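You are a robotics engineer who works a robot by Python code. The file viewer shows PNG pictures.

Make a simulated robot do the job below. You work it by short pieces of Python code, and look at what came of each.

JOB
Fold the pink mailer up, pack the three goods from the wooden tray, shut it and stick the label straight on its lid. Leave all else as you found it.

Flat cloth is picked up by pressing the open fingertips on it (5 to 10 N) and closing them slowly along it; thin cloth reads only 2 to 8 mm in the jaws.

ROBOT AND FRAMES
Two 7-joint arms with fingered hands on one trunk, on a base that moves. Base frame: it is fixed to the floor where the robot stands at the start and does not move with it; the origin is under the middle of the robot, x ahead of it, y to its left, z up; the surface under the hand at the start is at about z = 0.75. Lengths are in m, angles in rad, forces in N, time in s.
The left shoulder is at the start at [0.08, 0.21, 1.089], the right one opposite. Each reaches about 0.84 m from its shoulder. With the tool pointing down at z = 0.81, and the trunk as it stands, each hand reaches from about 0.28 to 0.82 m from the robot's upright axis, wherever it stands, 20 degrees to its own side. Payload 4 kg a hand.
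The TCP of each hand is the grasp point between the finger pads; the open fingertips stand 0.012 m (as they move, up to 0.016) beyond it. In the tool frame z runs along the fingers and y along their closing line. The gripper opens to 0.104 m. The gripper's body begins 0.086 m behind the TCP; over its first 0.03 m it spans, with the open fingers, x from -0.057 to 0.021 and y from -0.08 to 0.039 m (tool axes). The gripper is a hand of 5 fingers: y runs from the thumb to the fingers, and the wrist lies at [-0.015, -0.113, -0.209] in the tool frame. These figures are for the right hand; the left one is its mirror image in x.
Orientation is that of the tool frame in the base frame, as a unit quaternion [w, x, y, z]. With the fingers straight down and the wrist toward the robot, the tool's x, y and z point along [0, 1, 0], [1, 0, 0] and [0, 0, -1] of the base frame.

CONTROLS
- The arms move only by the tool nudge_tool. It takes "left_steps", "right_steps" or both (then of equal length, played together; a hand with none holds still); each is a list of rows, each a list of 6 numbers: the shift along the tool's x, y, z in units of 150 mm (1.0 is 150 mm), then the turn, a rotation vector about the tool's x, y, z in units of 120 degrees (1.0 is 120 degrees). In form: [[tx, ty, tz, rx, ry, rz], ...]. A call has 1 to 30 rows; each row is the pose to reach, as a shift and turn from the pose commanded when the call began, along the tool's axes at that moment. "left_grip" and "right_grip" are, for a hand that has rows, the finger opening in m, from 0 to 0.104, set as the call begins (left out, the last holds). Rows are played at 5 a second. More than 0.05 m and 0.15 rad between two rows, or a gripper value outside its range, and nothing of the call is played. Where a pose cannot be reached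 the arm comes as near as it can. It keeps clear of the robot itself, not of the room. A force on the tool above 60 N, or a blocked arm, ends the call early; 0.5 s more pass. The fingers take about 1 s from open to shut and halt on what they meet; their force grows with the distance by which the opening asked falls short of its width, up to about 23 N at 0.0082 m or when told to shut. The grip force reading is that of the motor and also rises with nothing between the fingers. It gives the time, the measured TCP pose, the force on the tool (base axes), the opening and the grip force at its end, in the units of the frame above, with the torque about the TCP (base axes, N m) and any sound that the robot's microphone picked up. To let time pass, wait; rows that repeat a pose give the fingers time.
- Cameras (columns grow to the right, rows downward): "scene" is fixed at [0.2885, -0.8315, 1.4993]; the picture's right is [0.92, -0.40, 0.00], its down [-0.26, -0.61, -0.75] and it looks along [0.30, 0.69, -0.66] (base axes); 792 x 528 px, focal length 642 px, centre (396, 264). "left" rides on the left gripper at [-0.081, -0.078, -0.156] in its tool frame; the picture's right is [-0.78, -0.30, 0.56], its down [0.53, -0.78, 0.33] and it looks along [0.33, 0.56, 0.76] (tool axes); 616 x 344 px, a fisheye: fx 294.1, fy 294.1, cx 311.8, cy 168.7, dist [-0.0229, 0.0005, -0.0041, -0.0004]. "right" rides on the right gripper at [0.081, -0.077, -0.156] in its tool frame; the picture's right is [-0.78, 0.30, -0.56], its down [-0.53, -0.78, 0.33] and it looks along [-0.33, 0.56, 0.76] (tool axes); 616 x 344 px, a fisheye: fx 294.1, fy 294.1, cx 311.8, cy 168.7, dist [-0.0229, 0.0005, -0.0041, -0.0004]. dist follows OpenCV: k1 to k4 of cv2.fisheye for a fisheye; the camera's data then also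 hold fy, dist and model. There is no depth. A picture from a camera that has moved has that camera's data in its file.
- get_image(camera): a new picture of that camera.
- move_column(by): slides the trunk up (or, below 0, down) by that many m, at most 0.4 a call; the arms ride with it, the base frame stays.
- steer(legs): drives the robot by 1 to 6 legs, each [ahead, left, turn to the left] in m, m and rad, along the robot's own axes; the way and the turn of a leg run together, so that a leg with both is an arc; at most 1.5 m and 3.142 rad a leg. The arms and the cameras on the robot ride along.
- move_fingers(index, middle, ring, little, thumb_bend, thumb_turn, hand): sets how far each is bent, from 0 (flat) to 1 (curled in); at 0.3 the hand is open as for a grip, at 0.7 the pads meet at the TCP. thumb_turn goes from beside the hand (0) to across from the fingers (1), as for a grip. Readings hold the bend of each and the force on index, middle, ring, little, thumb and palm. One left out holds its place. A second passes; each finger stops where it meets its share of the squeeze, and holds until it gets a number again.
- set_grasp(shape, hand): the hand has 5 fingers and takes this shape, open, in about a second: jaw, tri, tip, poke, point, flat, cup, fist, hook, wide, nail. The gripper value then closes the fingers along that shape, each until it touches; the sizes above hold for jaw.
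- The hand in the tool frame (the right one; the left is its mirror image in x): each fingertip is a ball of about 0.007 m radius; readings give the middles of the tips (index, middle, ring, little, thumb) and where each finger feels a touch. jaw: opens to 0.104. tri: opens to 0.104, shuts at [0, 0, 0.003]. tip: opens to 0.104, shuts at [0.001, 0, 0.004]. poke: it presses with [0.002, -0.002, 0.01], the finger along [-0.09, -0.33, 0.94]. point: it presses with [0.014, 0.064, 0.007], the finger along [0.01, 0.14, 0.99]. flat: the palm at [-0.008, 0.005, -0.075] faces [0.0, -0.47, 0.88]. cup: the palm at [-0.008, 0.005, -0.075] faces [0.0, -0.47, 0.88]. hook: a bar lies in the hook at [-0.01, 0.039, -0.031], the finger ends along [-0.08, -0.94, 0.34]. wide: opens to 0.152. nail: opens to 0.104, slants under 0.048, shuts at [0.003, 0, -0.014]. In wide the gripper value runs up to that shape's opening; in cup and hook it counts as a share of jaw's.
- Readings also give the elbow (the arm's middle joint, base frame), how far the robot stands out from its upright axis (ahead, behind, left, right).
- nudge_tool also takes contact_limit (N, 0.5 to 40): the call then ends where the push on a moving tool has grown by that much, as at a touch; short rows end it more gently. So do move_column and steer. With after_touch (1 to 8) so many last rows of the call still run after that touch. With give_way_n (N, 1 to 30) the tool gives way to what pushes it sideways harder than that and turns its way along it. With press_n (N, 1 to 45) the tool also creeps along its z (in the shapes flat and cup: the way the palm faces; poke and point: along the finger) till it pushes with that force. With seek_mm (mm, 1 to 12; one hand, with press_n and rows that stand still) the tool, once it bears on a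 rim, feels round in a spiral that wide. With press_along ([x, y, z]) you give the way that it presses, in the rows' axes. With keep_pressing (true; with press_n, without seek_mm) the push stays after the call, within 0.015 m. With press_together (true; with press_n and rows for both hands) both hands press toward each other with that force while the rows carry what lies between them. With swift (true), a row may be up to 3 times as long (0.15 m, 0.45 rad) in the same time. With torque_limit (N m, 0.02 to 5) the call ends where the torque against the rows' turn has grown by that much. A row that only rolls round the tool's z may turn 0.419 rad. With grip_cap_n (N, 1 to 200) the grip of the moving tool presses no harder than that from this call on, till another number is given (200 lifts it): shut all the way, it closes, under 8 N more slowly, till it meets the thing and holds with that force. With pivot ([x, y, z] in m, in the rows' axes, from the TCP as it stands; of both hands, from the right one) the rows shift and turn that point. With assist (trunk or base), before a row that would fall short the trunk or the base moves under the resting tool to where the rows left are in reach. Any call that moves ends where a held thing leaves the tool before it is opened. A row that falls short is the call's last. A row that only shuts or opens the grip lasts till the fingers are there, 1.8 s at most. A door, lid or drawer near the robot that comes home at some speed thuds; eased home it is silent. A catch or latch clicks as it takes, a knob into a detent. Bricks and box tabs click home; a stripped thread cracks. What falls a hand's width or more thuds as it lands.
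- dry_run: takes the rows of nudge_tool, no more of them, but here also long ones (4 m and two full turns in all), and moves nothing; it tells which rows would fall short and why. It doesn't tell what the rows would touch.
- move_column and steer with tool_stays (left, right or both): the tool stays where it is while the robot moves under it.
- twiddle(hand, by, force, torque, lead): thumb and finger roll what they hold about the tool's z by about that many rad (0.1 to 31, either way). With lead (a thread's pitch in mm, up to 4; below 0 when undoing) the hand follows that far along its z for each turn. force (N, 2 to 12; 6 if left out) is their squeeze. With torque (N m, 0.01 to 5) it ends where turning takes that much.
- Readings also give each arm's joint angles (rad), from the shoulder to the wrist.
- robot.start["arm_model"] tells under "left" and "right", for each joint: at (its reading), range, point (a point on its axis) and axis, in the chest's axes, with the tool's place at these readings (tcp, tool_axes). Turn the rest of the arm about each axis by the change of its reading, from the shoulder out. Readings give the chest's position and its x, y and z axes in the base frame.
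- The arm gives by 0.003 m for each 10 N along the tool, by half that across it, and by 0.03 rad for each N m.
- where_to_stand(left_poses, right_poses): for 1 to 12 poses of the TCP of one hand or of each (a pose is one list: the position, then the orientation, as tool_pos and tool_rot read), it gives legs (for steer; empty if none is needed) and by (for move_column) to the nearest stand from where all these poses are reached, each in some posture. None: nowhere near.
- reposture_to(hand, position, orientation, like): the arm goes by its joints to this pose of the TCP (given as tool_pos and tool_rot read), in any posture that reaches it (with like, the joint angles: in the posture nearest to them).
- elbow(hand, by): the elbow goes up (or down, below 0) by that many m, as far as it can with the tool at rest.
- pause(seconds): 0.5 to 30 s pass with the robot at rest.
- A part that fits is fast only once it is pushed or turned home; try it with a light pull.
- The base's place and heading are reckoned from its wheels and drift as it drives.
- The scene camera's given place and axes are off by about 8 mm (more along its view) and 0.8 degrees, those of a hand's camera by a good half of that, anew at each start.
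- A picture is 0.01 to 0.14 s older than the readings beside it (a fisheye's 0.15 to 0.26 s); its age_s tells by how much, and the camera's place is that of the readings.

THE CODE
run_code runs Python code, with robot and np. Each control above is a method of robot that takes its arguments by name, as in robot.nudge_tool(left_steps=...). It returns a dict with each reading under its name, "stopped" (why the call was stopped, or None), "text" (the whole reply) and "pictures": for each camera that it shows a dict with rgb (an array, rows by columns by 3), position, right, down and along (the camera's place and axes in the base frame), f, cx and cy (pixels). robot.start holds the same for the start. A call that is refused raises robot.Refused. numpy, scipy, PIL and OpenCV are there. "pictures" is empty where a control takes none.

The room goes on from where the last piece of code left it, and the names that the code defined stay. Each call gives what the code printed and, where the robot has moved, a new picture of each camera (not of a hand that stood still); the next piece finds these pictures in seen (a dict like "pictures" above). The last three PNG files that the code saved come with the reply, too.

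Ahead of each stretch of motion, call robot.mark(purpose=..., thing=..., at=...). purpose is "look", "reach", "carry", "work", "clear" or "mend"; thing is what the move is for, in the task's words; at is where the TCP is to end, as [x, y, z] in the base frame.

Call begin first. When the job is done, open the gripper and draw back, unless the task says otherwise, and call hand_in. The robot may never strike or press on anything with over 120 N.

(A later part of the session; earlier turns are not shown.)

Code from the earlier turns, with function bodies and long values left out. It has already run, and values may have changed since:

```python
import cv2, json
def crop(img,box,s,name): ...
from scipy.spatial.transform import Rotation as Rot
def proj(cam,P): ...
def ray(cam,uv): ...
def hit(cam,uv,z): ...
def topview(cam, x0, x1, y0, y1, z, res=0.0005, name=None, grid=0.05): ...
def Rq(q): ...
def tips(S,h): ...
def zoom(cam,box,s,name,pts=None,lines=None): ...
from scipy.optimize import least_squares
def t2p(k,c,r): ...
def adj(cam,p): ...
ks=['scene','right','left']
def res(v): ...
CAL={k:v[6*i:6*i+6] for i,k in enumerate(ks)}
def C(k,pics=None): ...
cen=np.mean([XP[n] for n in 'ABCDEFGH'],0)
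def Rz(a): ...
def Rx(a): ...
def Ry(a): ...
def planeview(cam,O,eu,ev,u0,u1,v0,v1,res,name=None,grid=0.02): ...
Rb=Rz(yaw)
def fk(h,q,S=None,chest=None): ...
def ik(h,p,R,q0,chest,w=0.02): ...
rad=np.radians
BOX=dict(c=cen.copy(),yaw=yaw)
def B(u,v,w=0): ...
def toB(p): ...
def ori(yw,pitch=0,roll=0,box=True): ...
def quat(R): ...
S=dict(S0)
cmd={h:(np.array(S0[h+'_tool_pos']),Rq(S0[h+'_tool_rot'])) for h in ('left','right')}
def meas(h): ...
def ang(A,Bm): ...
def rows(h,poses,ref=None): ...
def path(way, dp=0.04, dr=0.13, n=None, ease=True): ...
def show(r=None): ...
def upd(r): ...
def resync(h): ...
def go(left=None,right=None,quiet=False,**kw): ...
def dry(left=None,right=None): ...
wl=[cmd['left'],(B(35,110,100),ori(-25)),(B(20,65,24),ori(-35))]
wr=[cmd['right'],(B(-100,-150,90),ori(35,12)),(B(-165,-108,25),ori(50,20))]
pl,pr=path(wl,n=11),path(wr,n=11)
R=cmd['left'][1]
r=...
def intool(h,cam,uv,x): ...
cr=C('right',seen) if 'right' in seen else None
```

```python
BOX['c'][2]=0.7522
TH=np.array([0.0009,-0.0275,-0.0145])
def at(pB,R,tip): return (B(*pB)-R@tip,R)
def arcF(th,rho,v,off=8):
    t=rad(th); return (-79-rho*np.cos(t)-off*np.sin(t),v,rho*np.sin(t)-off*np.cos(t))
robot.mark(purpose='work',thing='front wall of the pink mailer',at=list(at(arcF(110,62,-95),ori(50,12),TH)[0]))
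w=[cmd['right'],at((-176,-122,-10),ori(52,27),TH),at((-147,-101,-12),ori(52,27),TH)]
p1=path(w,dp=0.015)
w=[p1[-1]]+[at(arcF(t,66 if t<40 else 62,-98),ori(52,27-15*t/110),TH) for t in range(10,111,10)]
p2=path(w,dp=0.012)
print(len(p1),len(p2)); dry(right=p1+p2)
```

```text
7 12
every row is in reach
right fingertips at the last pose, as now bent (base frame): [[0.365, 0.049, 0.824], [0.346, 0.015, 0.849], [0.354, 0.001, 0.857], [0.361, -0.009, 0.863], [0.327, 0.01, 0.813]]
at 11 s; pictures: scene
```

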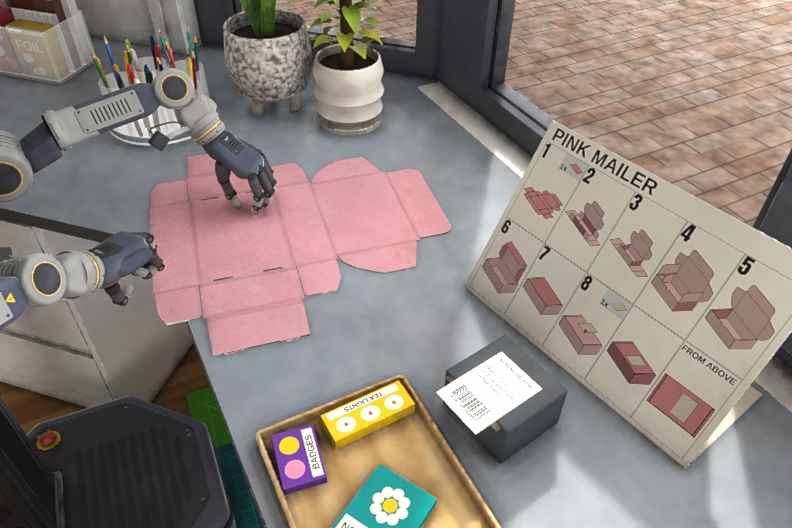

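```python
r=go(right=p1+p2)
print(np.round(toB(tips(S,'right')),1))
# box model
def rot_about(p,a,t):
    M=np.eye(4); M[:3,:3]=Rot.from_rotvec(np.array(a,float)*rad(t)).as_matrix(); p=np.array(p,float); M[:3,3]=p-M[:3,:3]@p; return M
def mirror(poly,su,sv): return [(su*a,sv*b) for a,b in poly]
EAR=[(82.5,121),(82.5,191),(86,195),(136,195),(149,171),(152,121)]
LF=[(156.5,112),(158,124),(166,139),(180,154),(199,168),(221,179),(279,179),(302,112)]
PAN={'base':(None,None,None,[(-79,-123),(79,-123),(79,123),(-79,123)]),
'F':('base',(-79,0,-1),(0,1,0),[(-79,-121),(-155,-121),(-155,121),(-79,121)]),
'K':('base',(79,0,-1),(0,-1,0),[(79,-121),(154.5,-121),(154.5,121),(79,121)]),
'lid':('K',(154.5,0,-1),(0,-1,0),[(154.5,-112),(307.5,-112),(307.5,112),(154.5,112)]),
'tuck':('lid',(307.5,0,-1),(0,-1,0),[(307.5,-108.5),(360,-108.5),(373,-102),(378,-90),(378,90),(373,102),(360,108.5),(307.5,108.5)])}
for s,n in ((1,'L'),(-1,'R')):
    PAN['eF'+n]=('F',(0,121*s,-1),(s,0,0),mirror(EAR,-1,s)); PAN['eK'+n]=('K',(0,121*s,-1),(s,0,0),mirror(EAR,1,s))
    PAN['o'+n]=('base',(0,123*s,-1),(s,0,0),mirror([(-80.5,123),(80.5,123),(80.5,199),(-80.5,199)],1,s))
    PAN['s'+n]=('o'+n,(0,199*s,-1),(s,0,0),mirror([(-76,199),(76,199),(76,205.5),(-76,205.5)],1,s))
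    PAN['i'+n]=('s'+n,(0,205.5*s,-1),(s,0,0),mirror([(-76,205.5),(76,205.5),(73,278),(-73,278)],1,s))
    PAN['d'+n]=('lid',(0,112*s,-1),(s,0,0),mirror(LF,1,s))
A={k:0. for k in PAN}
def frames(A):
    M={'base':np.eye(4)}
    for k,(par,p,a,_) in PAN.items():
        if par: M[k]=M[par]@rot_about(p,a,A[k])
    return M
def pp(k,u,v,w=-1,A_=None): return (frames(A_ or A)[k]@np.array([u,v,w,1.]))[:3]
def polys(A):
    M=frames(A); return {k:np.array([(M[k]@np.array([a,b,-1,1.]))[:3] for a,b in PAN[k][3]]) for k in PAN}
def outline(A,only=None): return [np.array([B(*x) for x in np.vstack([P,P[:1]])]) for k,P in polys(A).items() if only is None or k in only]
def over(k,box=None,s=None,name=None,only=None,A_=None):
    box=box or ((110,60,470,380) if k=='scene' else (0,0,616,344)); s=s or (3.5 if k=='scene' else 2.2)
    zoom(C(k),box,s,name or 'o_%s.png'%k,lines=outline(A_ or A,only))
A['F']=110
over('scene'); over('right')
```

```text
t 15.3 stopped: None
left B [23.  65.9 20.1] xyz [0.4358 0.1632 0.7723] F [3.2, 1.9, 8.6] gap 0.029 ff [4.8, 0.1, 0.0, 0.1, 3.9, 0.1] elb [0.068, 0.2081, 0.9178] err [2.8 2.  8. ] 0.009
right B [-46.6 -76.3  51.1] xyz [0.3499 0.0302 0.8033] F [-3.7, -3.2, -3.4] gap 0.0419 ff [0.1, 0.0, 0.1, 0.1, 4.5, 0.0] elb [0.0389, -0.2986, 0.9358] err [-0.5 -1.3 -1.4] 0.006
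  > left_still pressing with: 8
  > left_touch: [[-0.0098, 0.0201, 0.0122], -, -, -, [-0.0051, -0.0272, 0.0113]]
  > right_touch: [-, -, -, -, [0.0004, -0.0234, -0.019]]
  > right joints allow a turn about the tool's z of: [4.014, -1.745]
[[ -32.4  -57.3   70.9]
 [ -47.8  -93.6   96.1]
 [ -38.3 -106.7  104. ]
 [ -30.3 -115.5  110.3]
 [ -67.5  -97.7   61.3]]
at 15 s; pictures: scene, right, left, o_scene.png, o_right.png
```

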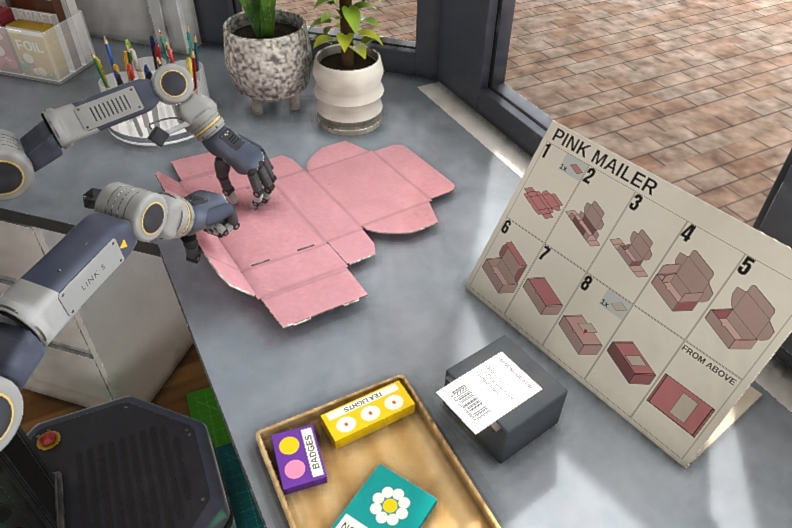

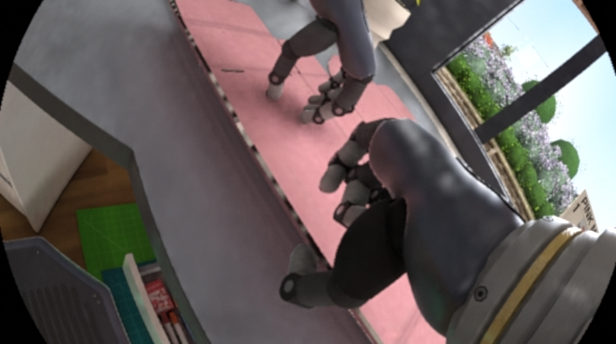

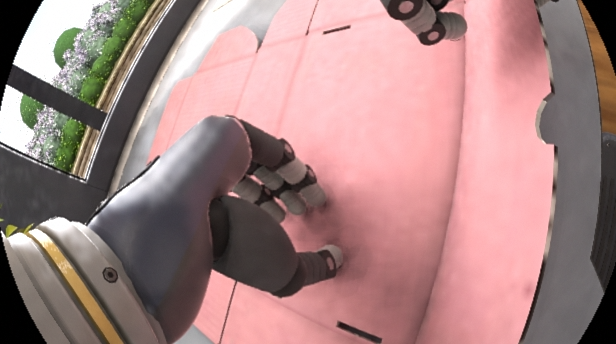

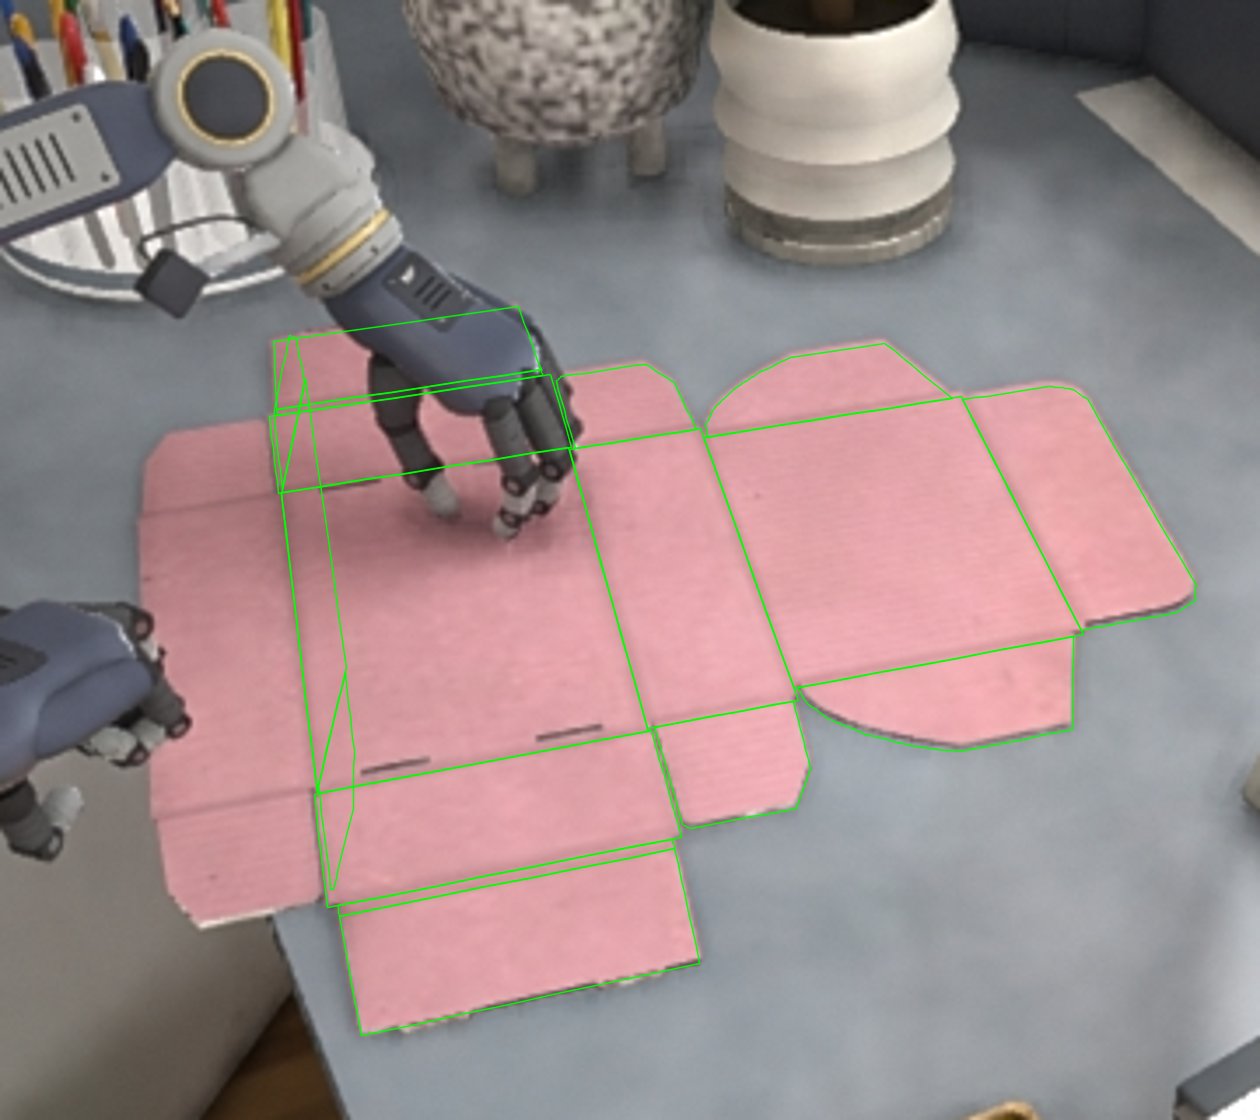

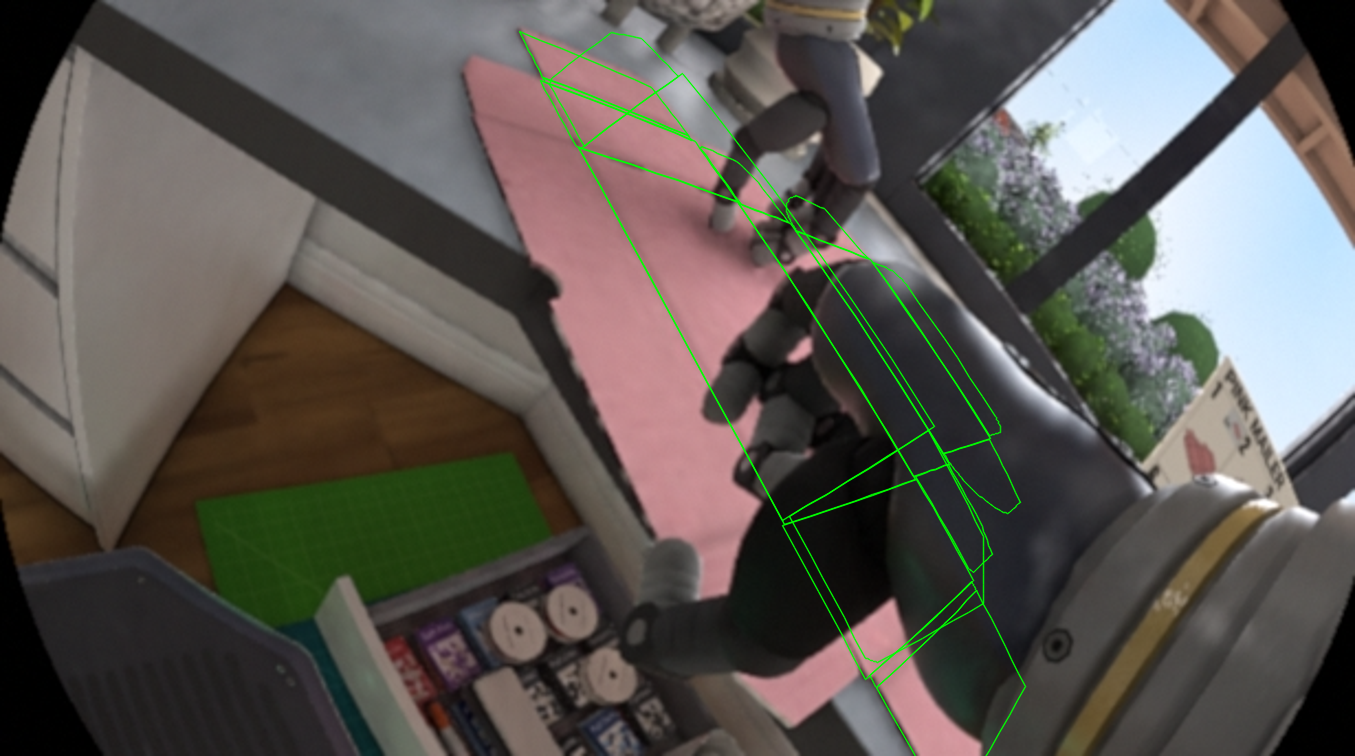

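```python
PIC={}
def snap(*kk):
    for k in (kk or ks): PIC[k]=robot.get_image(camera=k)['pictures'][k]
def C(k,pics=None): return adj((pics or PIC)[k],CAL[k])
snap()
zoom(C('scene'),(130,110,470,350),4,'a.png'); zoom(C('left'),(0,0,616,344),2.2,'b.png'); zoom(C('right'),(0,0,616,344),2.2,'c.png')
```

```text
at 15 s; pictures: a.png, b.png, c.png
```

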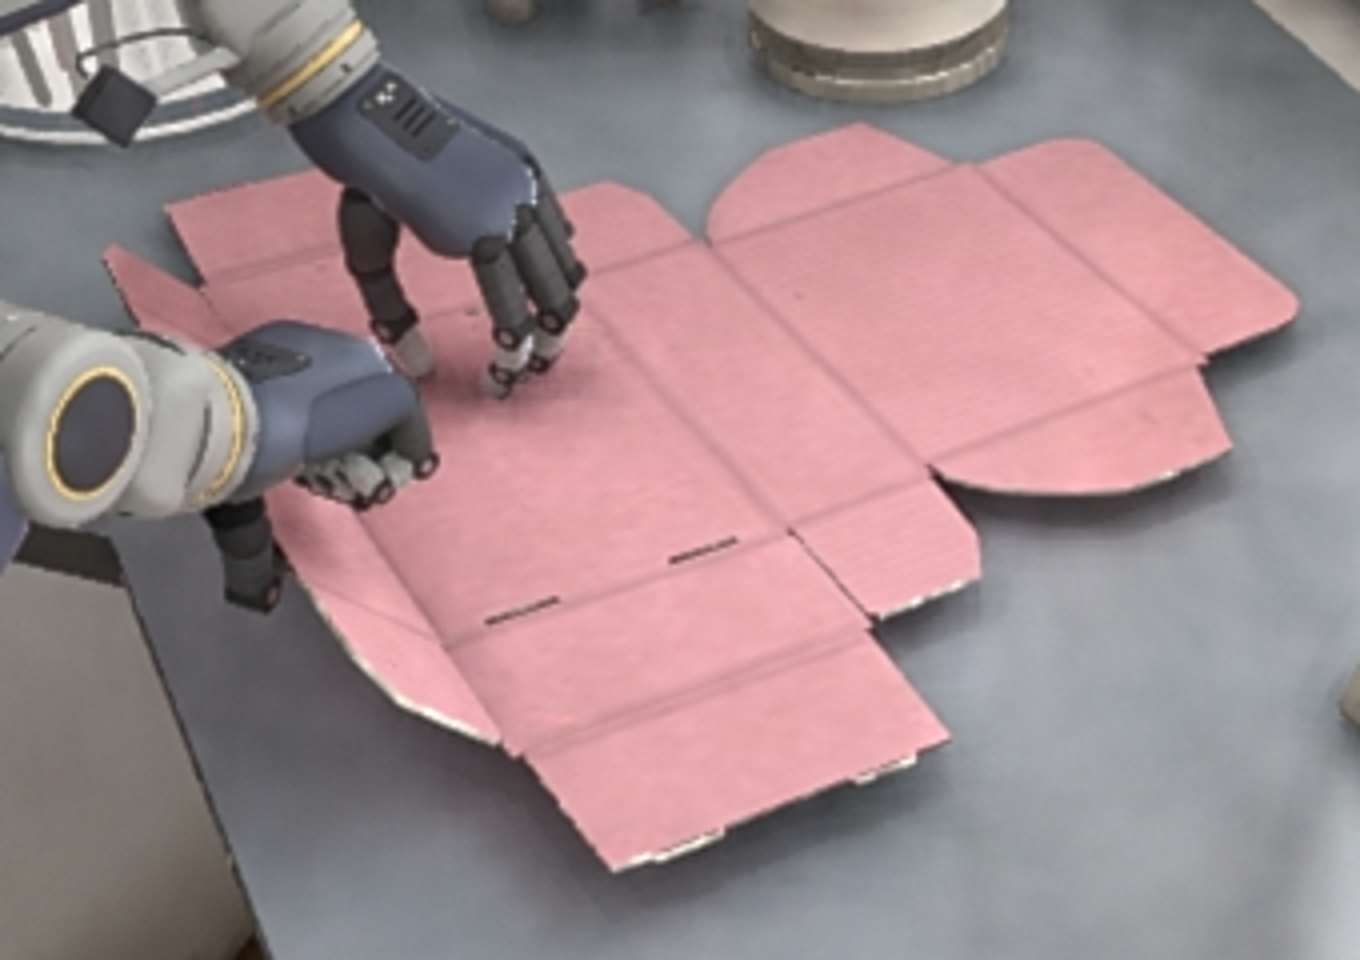

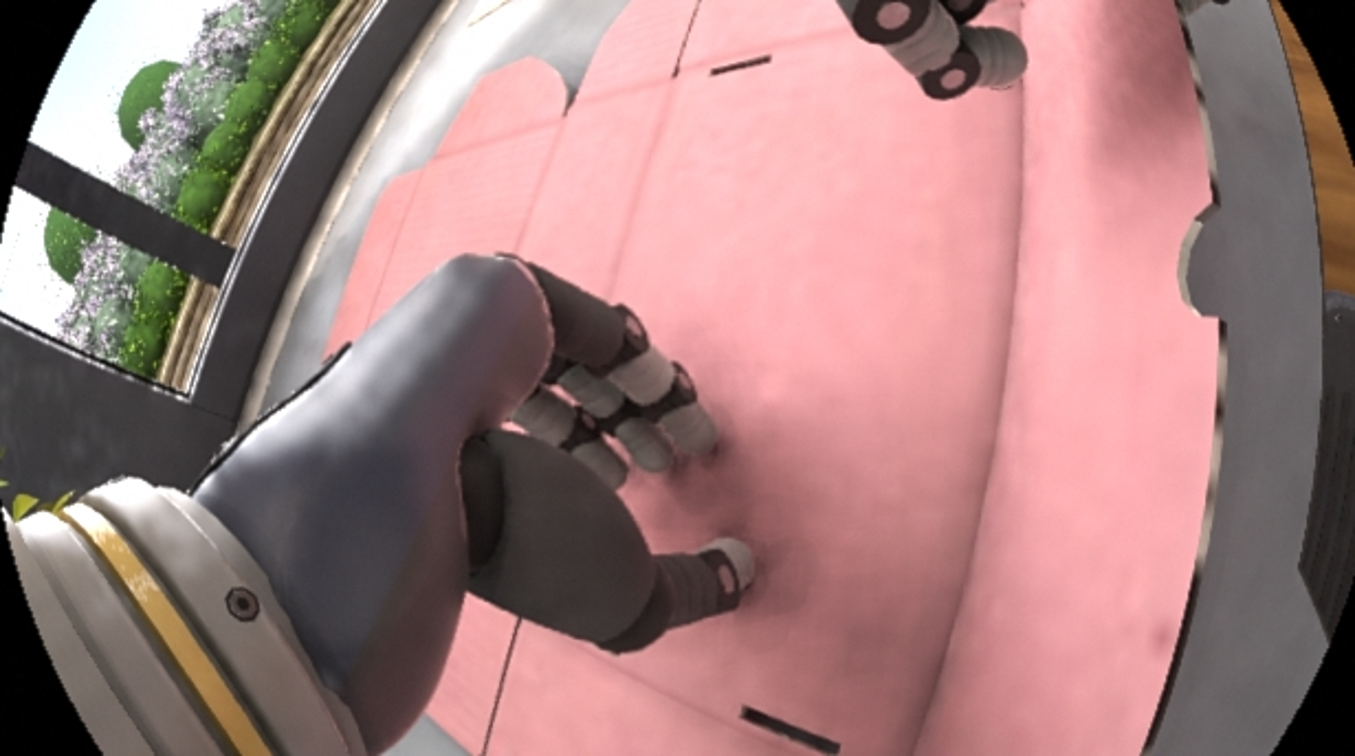

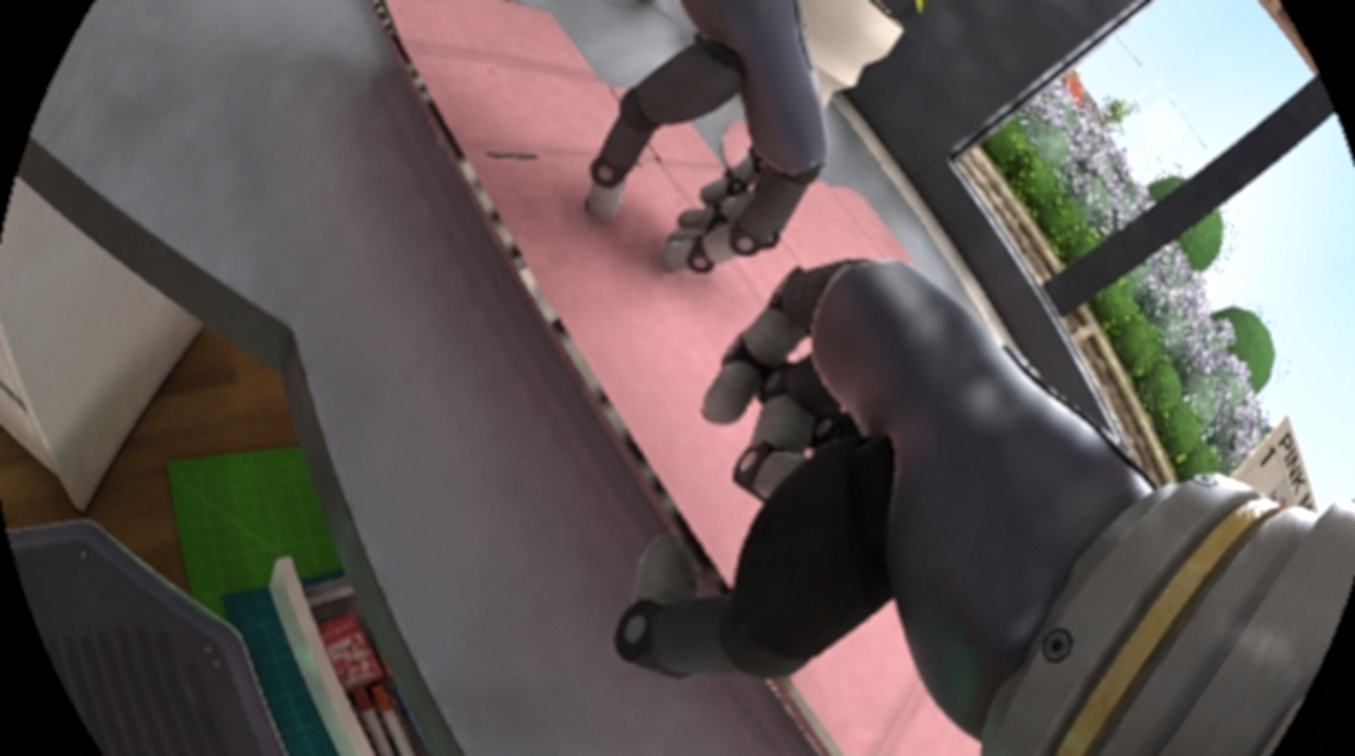

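```python
BOX['tilt']=np.zeros(2)
def RB(): return Rz(BOX['yaw'])@Rot.from_rotvec([BOX['tilt'][0],BOX['tilt'][1],0]).as_matrix()
def B(u,v,w=0): return BOX['c']+RB()@np.array([u,v,w])/1000.
def toB(p): return (np.asarray(p)-BOX['c'])@RB()*1000
def px(x,y,box,s): return np.array([box[0]+x/s-0.5,box[1]+y/s-0.5])
def fit(ob,keys,pose='xyzrt',apply=True):
    # ob: (cam,panel,(u,v[,w]),pixel)
    c0,y0,t0,A0=BOX['c'].copy(),BOX['yaw'],BOX['tilt'].copy(),dict(A); cams={k:C(k) for k in set(o[0] for o in ob)}
    m=np.array([c in pose for c in 'xyzrtt'],float)
    def setv(x):
        d=x[:6]*m; BOX['c']=c0+d[:3]/1000; BOX['yaw']=y0+rad(d[3]); BOX['tilt']=t0+rad(d[4:6])
        for k,a in zip(keys,x[6:]): A[k]=A0[k]+a
    def f(x):
        setv(x); M=frames(A); r=[]
        for k,pn,q,uv in ob:
            q=list(q)+[0]*(3-len(q)); r+=list(proj(cams[k],B(*(M[pn]@np.array(q+[1.]))[:3]))-uv)
        return np.r_[r,x*0.005]
    s=least_squares(f,np.zeros(6+len(keys)),loss='soft_l1'); r=f(s.x)[:2*len(ob)].reshape(-1,2)
    print('c',np.round(BOX['c'],4),'yaw',round(np.degrees(BOX['yaw']),1),'tilt',np.round(np.degrees(BOX['tilt']),1),{k:round(A[k],1) for k in keys},'res',np.round(np.linalg.norm(r,axis=1),1))
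bx=(130,110)
ob=[('scene',p,q,px(*uv,bx,4)) for p,q,uv in [('base',(58,-117),(736,541)),('base',(26,-117),(669,561)),('base',(-26,-117),(558,599)),('base',(-58,-117),(486,622)),('base',(81,-121),(790,529)),
('lid',(156.5,-112),(929,465)),('lid',(156.5,112),(708,241)),('lid',(171.6,45.1),(799,295)),('dR',(279,-179),(1231,449)),('dL',(279,179),(860,122)),('iR',(73,-278),(949,739)),('iR',(-73,-278),(615,867)),('iL',(-73,278),(166,207)),
('eFL',(-136,195),(113,245)),('eFR',(-136,-195),(400,697)),('eKR',(136,-195),(980,574))]]
ob+=[('left',p,q,px(*uv,(0,0),2.2)) for p,q,uv in [('base',(58,-117),(712,72)),('base',(26,-117),(771,60)),('base',(81,-121),(676,74)),('lid',(156.5,-112),(566,115)),('base',(-26,117),(742,712)),('base',(-58,117),(838,749)),('F',(-155,-14),(1212,203)),('F',(-155,14),(1218,318)),('base',(81,121),(521,619))]]
A['F']=45
fit(ob,['F','K','lid','oR','oL','dR','dL'])
over('scene')
print(np.round(toB(tips(S,'right')),1)); print(np.round(toB(tips(S,'left')),1))
for k,P in polys(A).items(): print(k,np.round([(B(*x)[2]-0.751)*1000 for x in P]))
```

```text
c [0.4408 0.1054 0.7634] yaw 7.7 tilt [-3.1  2. ] {'F': np.float64(47.9), 'K': np.float64(2.2), 'lid': np.float64(1.0), 'oR': np.float64(0.2), 'oL': np.float64(2.5), 'dR': np.float64(-0.9), 'dL': np.float64(-0.1)} res [0.3 0.4 0.3 0.5 0.5 0.5 1.4 0.1 0.9 0.5 0.3 1.3 0.3 1.2 1.  0.5 0.5 0.8
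 1.3 2.4 0.7 0.5 7.7 6.7 4.7]
[[ -83.7  -50.6   54.2]
 [-108.5  -83.2   76.9]
 [-102.8  -98.6   84.2]
 [ -97.5 -109.4   90.1]
 [-127.3  -80.4   41.6]]
[[ 10.7  39.3   8. ]
 [ 25.6  48.6   8.9]
 [ 36.4  57.3  13. ]
 [ 49.4  65.2  26.3]
 [-14.3  75.2   9.6]]
base [21. 15.  2.  8.]
F [21. 79. 66.  8.]
K [15. 15.  2.  2.]
lid [15. 18.  6.  3.]
tuck [18. 19. 19. 18.  8.  8.  7.  6.]
eFL [10.  7.  9. 47. 58. 63.]
eKL [ 2. -2. -2. -2. -0.  2.]
oL [8. 2. 1. 7.]
sL [7. 1. 1. 7.]
iL [7. 1. 1. 6.]
dL [3. 2. 2. 1. 1. 0. 2. 6.]
eFR [23. 27. 30. 68. 77. 76.]
eKR [15. 19. 19. 19. 18. 15.]
oR [21. 15. 20. 25.]
sR [25. 20. 20. 25.]
iR [25. 20. 24. 29.]
dR [15. 15. 16. 17. 18. 19. 20. 18.]
at 15 s; pictures: o_scene.png
```

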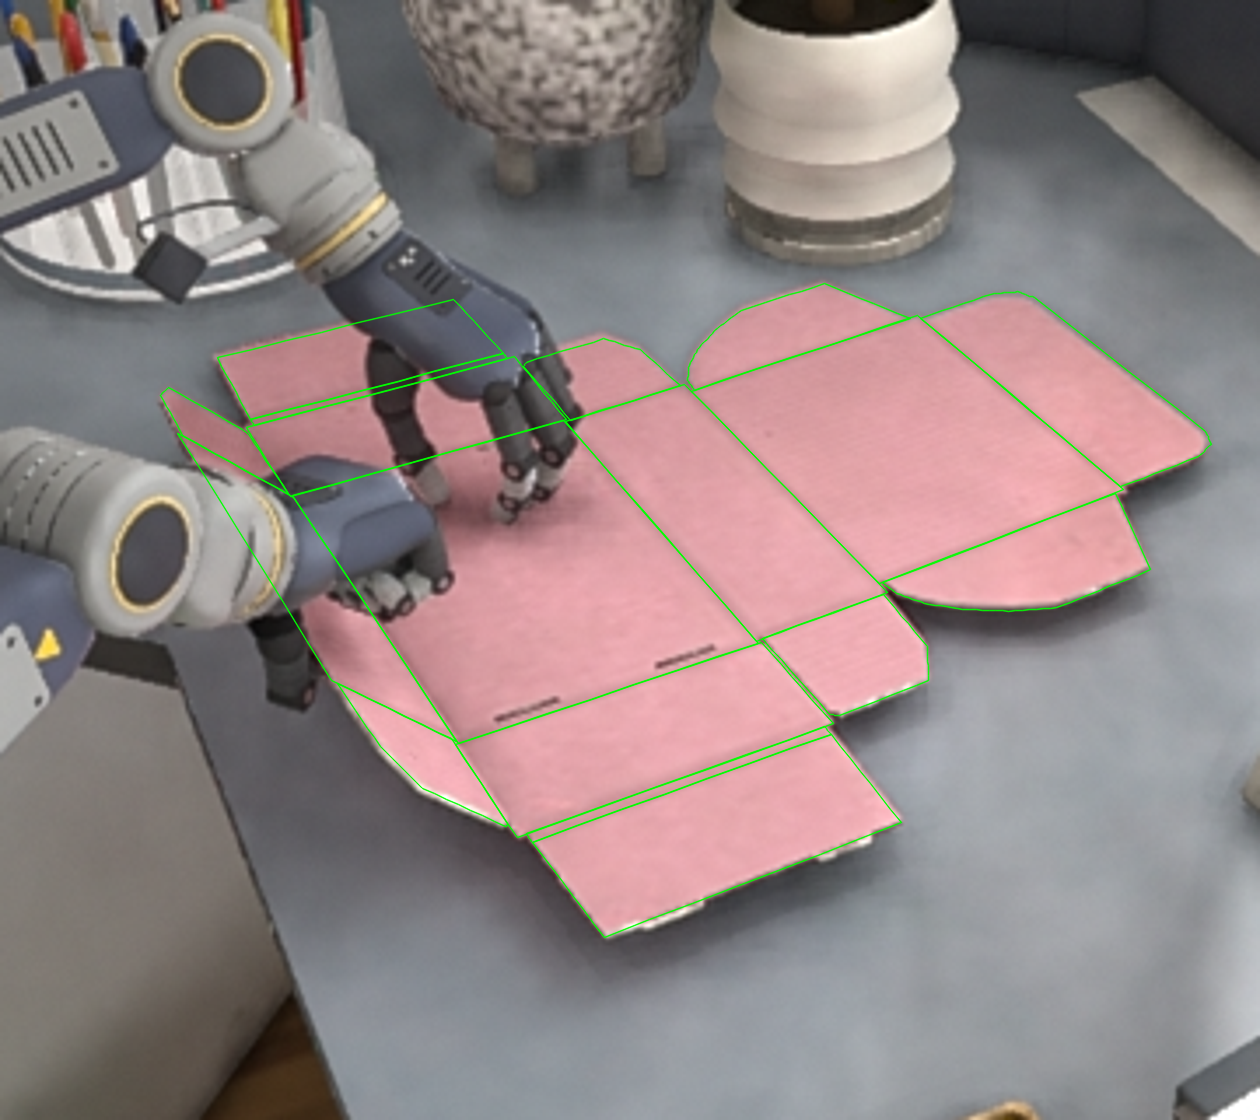

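```python
robot.mark(purpose='mend',thing='pink mailer (press its base back onto the table)',at=[0.436,0.163,0.763])
resync('left'); p,R=cmd['left']
r=go(left=[(p,R)]*5,press_n=22,keep_pressing=True)
print(np.round(tips(S,'left'),4))
snap(); zoom(C('scene'),(130,110,470,350),4,'a.png'); zoom(C('left'),(0,0,616,344),2.2,'b.png')
```

```text
t 16.8 stopped: None
left B [-0.2 55.6  5.9] xyz [0.4332 0.1608 0.7663] F [0.3, 0.0, 18.8] gap 0.0324 ff [7.0, 0.7, 0.0, 0.1, 11.9, 0.1] elb [0.0633, 0.207, 0.92] err [0. 0. 0.] 0.003
right B [-101.6  -64.1   32.6] xyz [0.3497 0.0304 0.8028] F [-2.1, 0.0, -3.7] gap 0.0417 ff [0.0, 0.0, 0.0, 0.1, 3.8, 0.0] elb [0.041, -0.2977, 0.9348] err [-0.7 -1.1 -1.9] 0.008
  > left_mean force: [0.56, 0.47, 15.42]
  > left_still pressing with: 22
  > left_touch: [[-0.0104, 0.0252, 0.0118], [0.0061, 0.0199, 0.0125], -, -, [-0.0056, -0.0262, 0.0123]]
  > right_mean force: [-2.04, -1.25, -3.53]
  > right_touch: [-, -, -, -, [0.0019, -0.0218, -0.0078]]
  > left joints allow a turn about the tool's z of: [2.967, -4.014]
[[0.4462 0.1406 0.7621]
 [0.4572 0.1551 0.7627]
 [0.4669 0.1654 0.7659]
 [0.479  0.1757 0.7783]
 [0.4146 0.1746 0.7632]]
at 17 s; pictures: scene, left, a.png, b.png
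```

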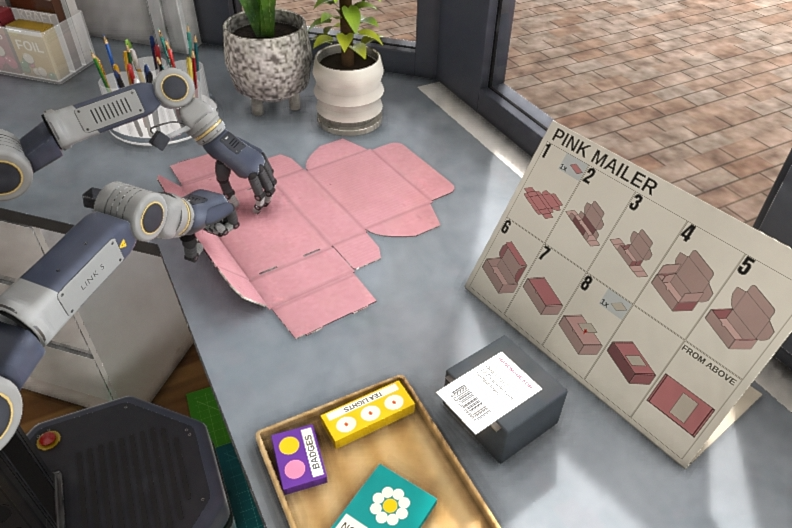

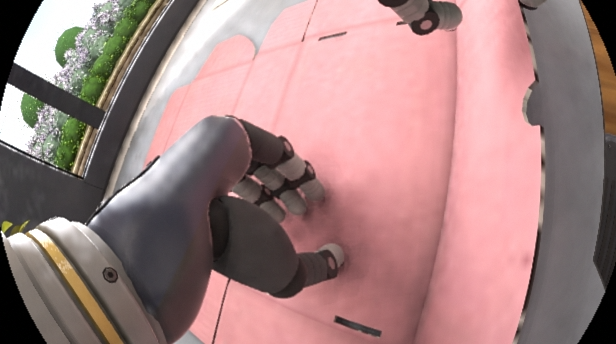

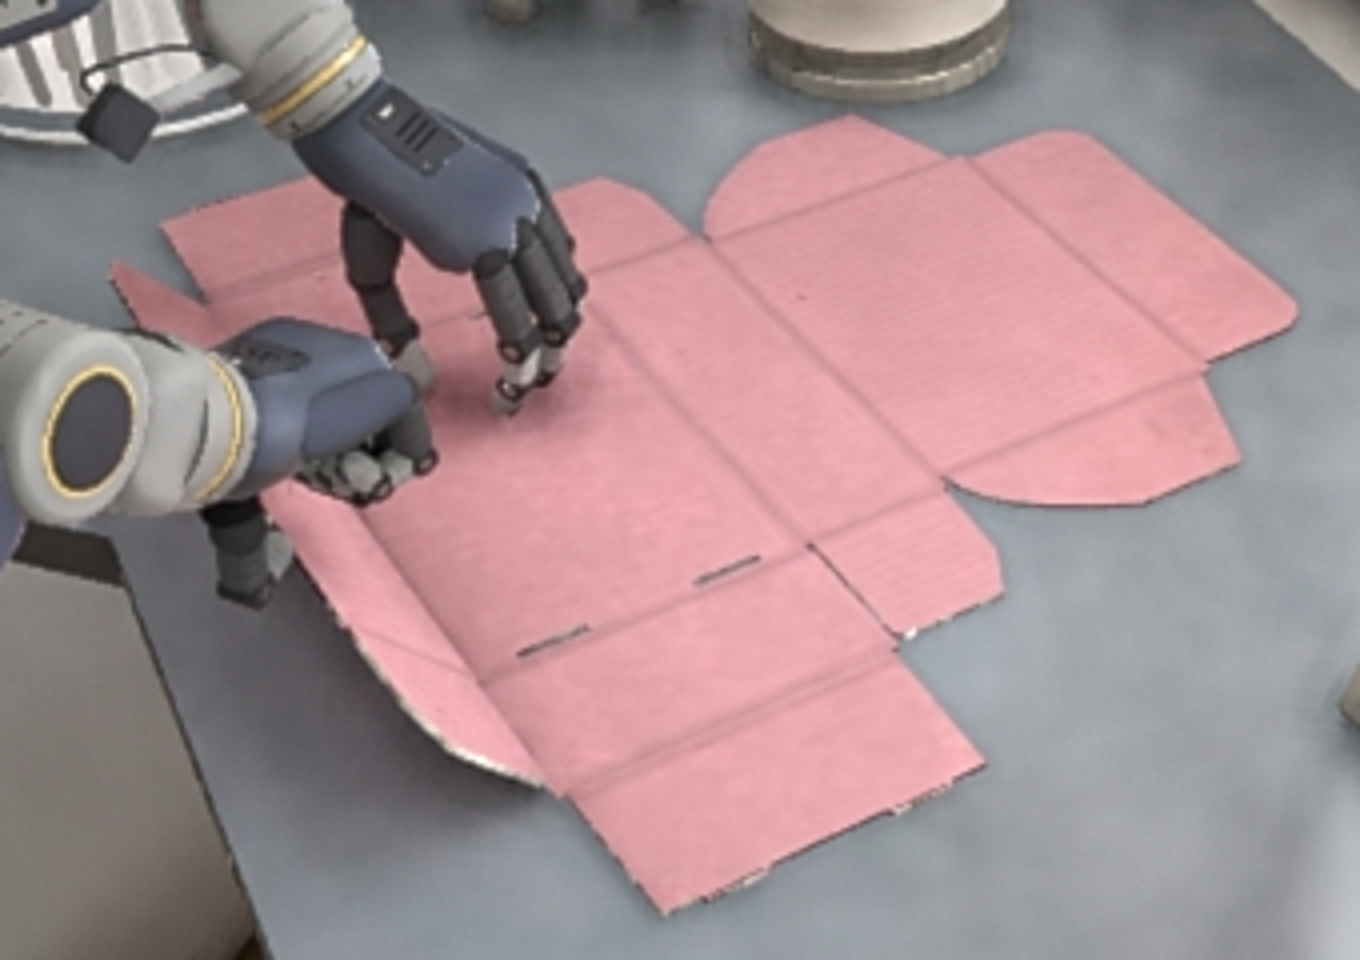

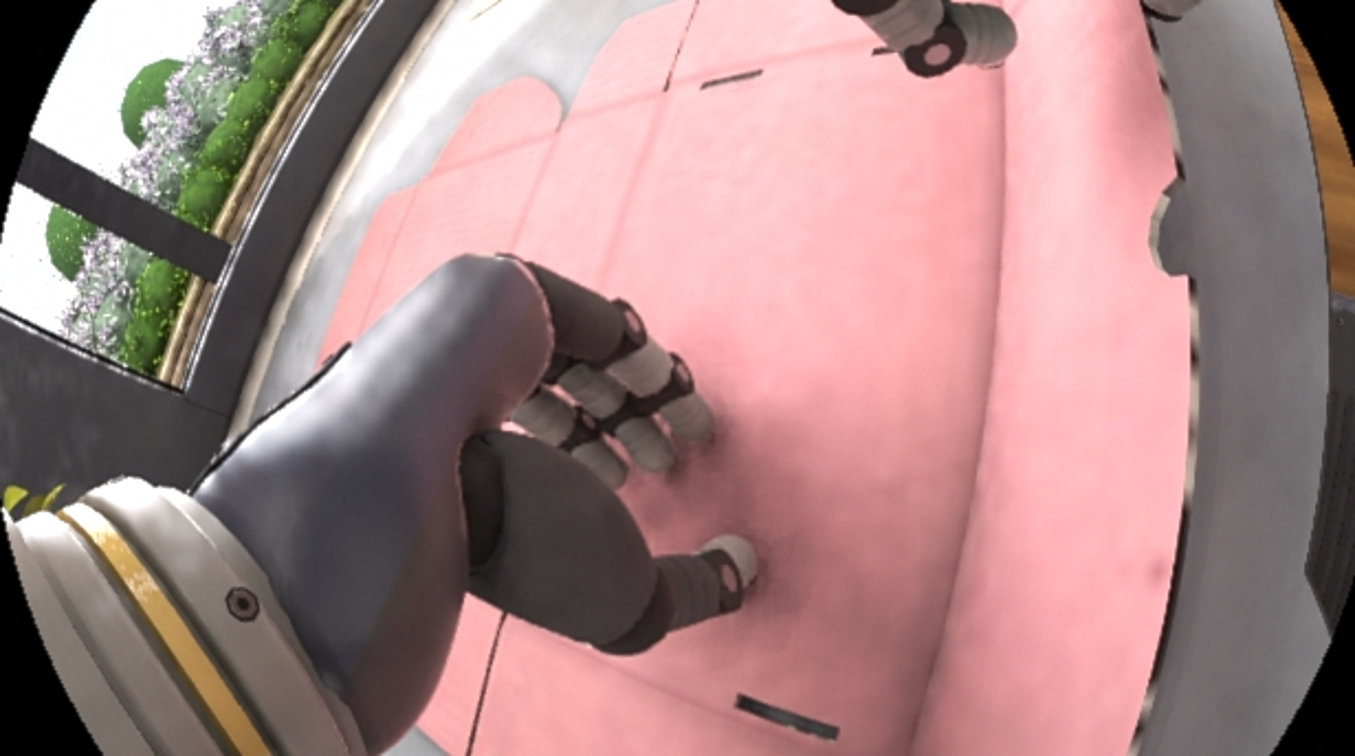

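```python
from scipy.ndimage import map_coordinates, gaussian_filter
def pinkness(rgb):
    f=rgb.astype(float)+8; return gaussian_filter((f[...,0]-f[...,1])/f[...,0]-0.8*np.maximum(f[...,1]-f[...,2]-6,0)/f[...,0],0.6)
def autofit(keys,pose='xyr',cams=('scene',),rng=(8,5,3,2),verbose=True):
    PK={k:pinkness(PIC[k]['rgb']) for k in cams}; CC={k:C(k) for k in cams}
    m=np.array([c in pose for c in 'xyzrtt'],float)
    for N in rng:
        ob=[]; M=frames(A)
        for k in cams:
            cam=CC[k]; H,W=PK[k].shape; mask=np.zeros((H*2,W*2),np.uint8)
            for L in outline(A):
                uv=np.vstack([proj(cam,a+np.linspace(0,1,6)[:,None]*(b-a)) for a,b in zip(L[:-1],L[1:])])
                cv2.fillPoly(mask,[np.round(uv*2).astype(np.int32)],1)
            ins=lambda q: mask[int(np.clip(round(q[1]*2),0,H*2-1)),int(np.clip(round(q[0]*2),0,W*2-1))]
            for pn in PAN:
                P=np.array(PAN[pn][3],float)
                for a,b in zip(P,np.roll(P,-1,0)):
                    n=max(1,int(np.linalg.norm(b-a)/8))
                    for t in (np.arange(n)+0.5)/n:
                        q=a+t*(b-a); q2=q+(b-a)*0.01
                        uv=proj(cam,B(*(M[pn]@[q[0],q[1],-0.5,1])[:3])); d=proj(cam,B(*(M[pn]@[q2[0],q2[1],-0.5,1])[:3]))-uv
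                        if not(6<uv[0]<W-6 and 6<uv[1]<H-6): continue
                        if k!='scene' and np.hypot(uv[0]-311.8,uv[1]-168.7)>300: continue
                        d/=np.linalg.norm(d)+1e-12; nn=np.array([d[1],-d[0]])
                        i1,i2=ins(uv+2.5*nn),ins(uv-2.5*nn)
                        if i1==i2: continue
                        if i1: nn=-nn
                        ss=np.arange(-N-2,N+2.01,0.5); X=uv+ss[:,None]*nn
                        pr=np.mean([map_coordinates(PK[k],[(X+e*d)[:,1],(X+e*d)[:,0]],order=1,mode='nearest') for e in (-1.5,0,1.5)],0)
                        g=pr[:-4]-pr[4:]; j=np.argmax(g*(1-0.3*np.abs(ss[2:-2])/(N+2)))
                        if g[j]<0.07 or pr[min(j+6,len(pr)-1)]>0.1 or j==0 or j==len(g)-1: continue
                        sub=0.5*(g[j-1]-g[j+1])/min(g[j-1]-2*g[j]+g[j+1],-1e-6)
                        ob.append((k,pn,q,uv+(ss[2+j]+0.5*np.clip(sub,-1,1))*nn,nn))
        c0,y0,t0,A0=BOX['c'].copy(),BOX['yaw'],BOX['tilt'].copy(),dict(A)
        Q=np.array([[o[2][0],o[2][1],-0.5,1] for o in ob]); UV=np.array([o[3] for o in ob]); NN=np.array([o[4] for o in ob]); KI=np.array([o[0] for o in ob]); PN=[o[1] for o in ob]
        def f(x):
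            d=x[:6]*m; BOX['c']=c0+d[:3]/1000; BOX['yaw']=y0+rad(d[3]); BOX['tilt']=t0+rad(d[4:6])
            for k,a in zip(keys,x[6:]): A[k]=A0[k]+a
            M=frames(A); X=np.einsum('nij,nj->ni',np.array([M[p] for p in PN]),Q)[:,:3]@RB().T/1000+BOX['c']; r=np.zeros(len(ob))
            for k in cams: i=KI==k; r[i]=((proj(CC[k],X[i])-UV[i])*NN[i]).sum(1)*(1 if k=='scene' else 0.5)
            return np.r_[r,x*0.05]
        s=least_squares(f,np.zeros(6+len(keys)),loss='cauchy',f_scale=max(0.5,N/4)); r=f(s.x)[:len(ob)]
    if verbose: print('c',np.round(BOX['c'],4),'yaw',round(np.degrees(BOX['yaw']),1),'tilt',np.round(np.degrees(BOX['tilt']),1),{k:(round(float(A[k]),1),PN.count(k)) for k in keys},'n',len(ob),'med',round(np.median(np.abs(r)),2))
BOX['c']=np.array([0.445,0.107,0.754]); BOX['tilt']=np.zeros(2); BOX['yaw']=rad(10)
for k in A: A[k]=0.
A['F']=55
autofit(['F','K','oR','oL'],'xyzrt',cams=('scene','left'))
over('scene'); over('left')
print(np.round(toB(tips(S,'right')),1)); print(np.round(toB(tips(S,'left')),1))
```

```text
c [0.447  0.1034 0.7527] yaw 10.1 tilt [ 0.5 -1.2] {'F': (49.1, 22), 'K': (-1.2, 1), 'oR': (-0.2, 2), 'oL': (0.5, 0)} n 290 med 0.32
[[ -88.2  -40.2   72.1]
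 [-113.1  -70.2   98. ]
 [-107.7  -85.3  106. ]
 [-102.6  -96.   112.3]
 [-135.2  -66.9   63.3]]
[[  5.9  36.9   9. ]
 [ 19.2  49.2   9.2]
 [ 30.7  57.7  12.1]
 [ 44.6  65.9  24.1]
 [-19.2  75.9  10.2]]
at 17 s; pictures: o_scene.png, o_left.png
```

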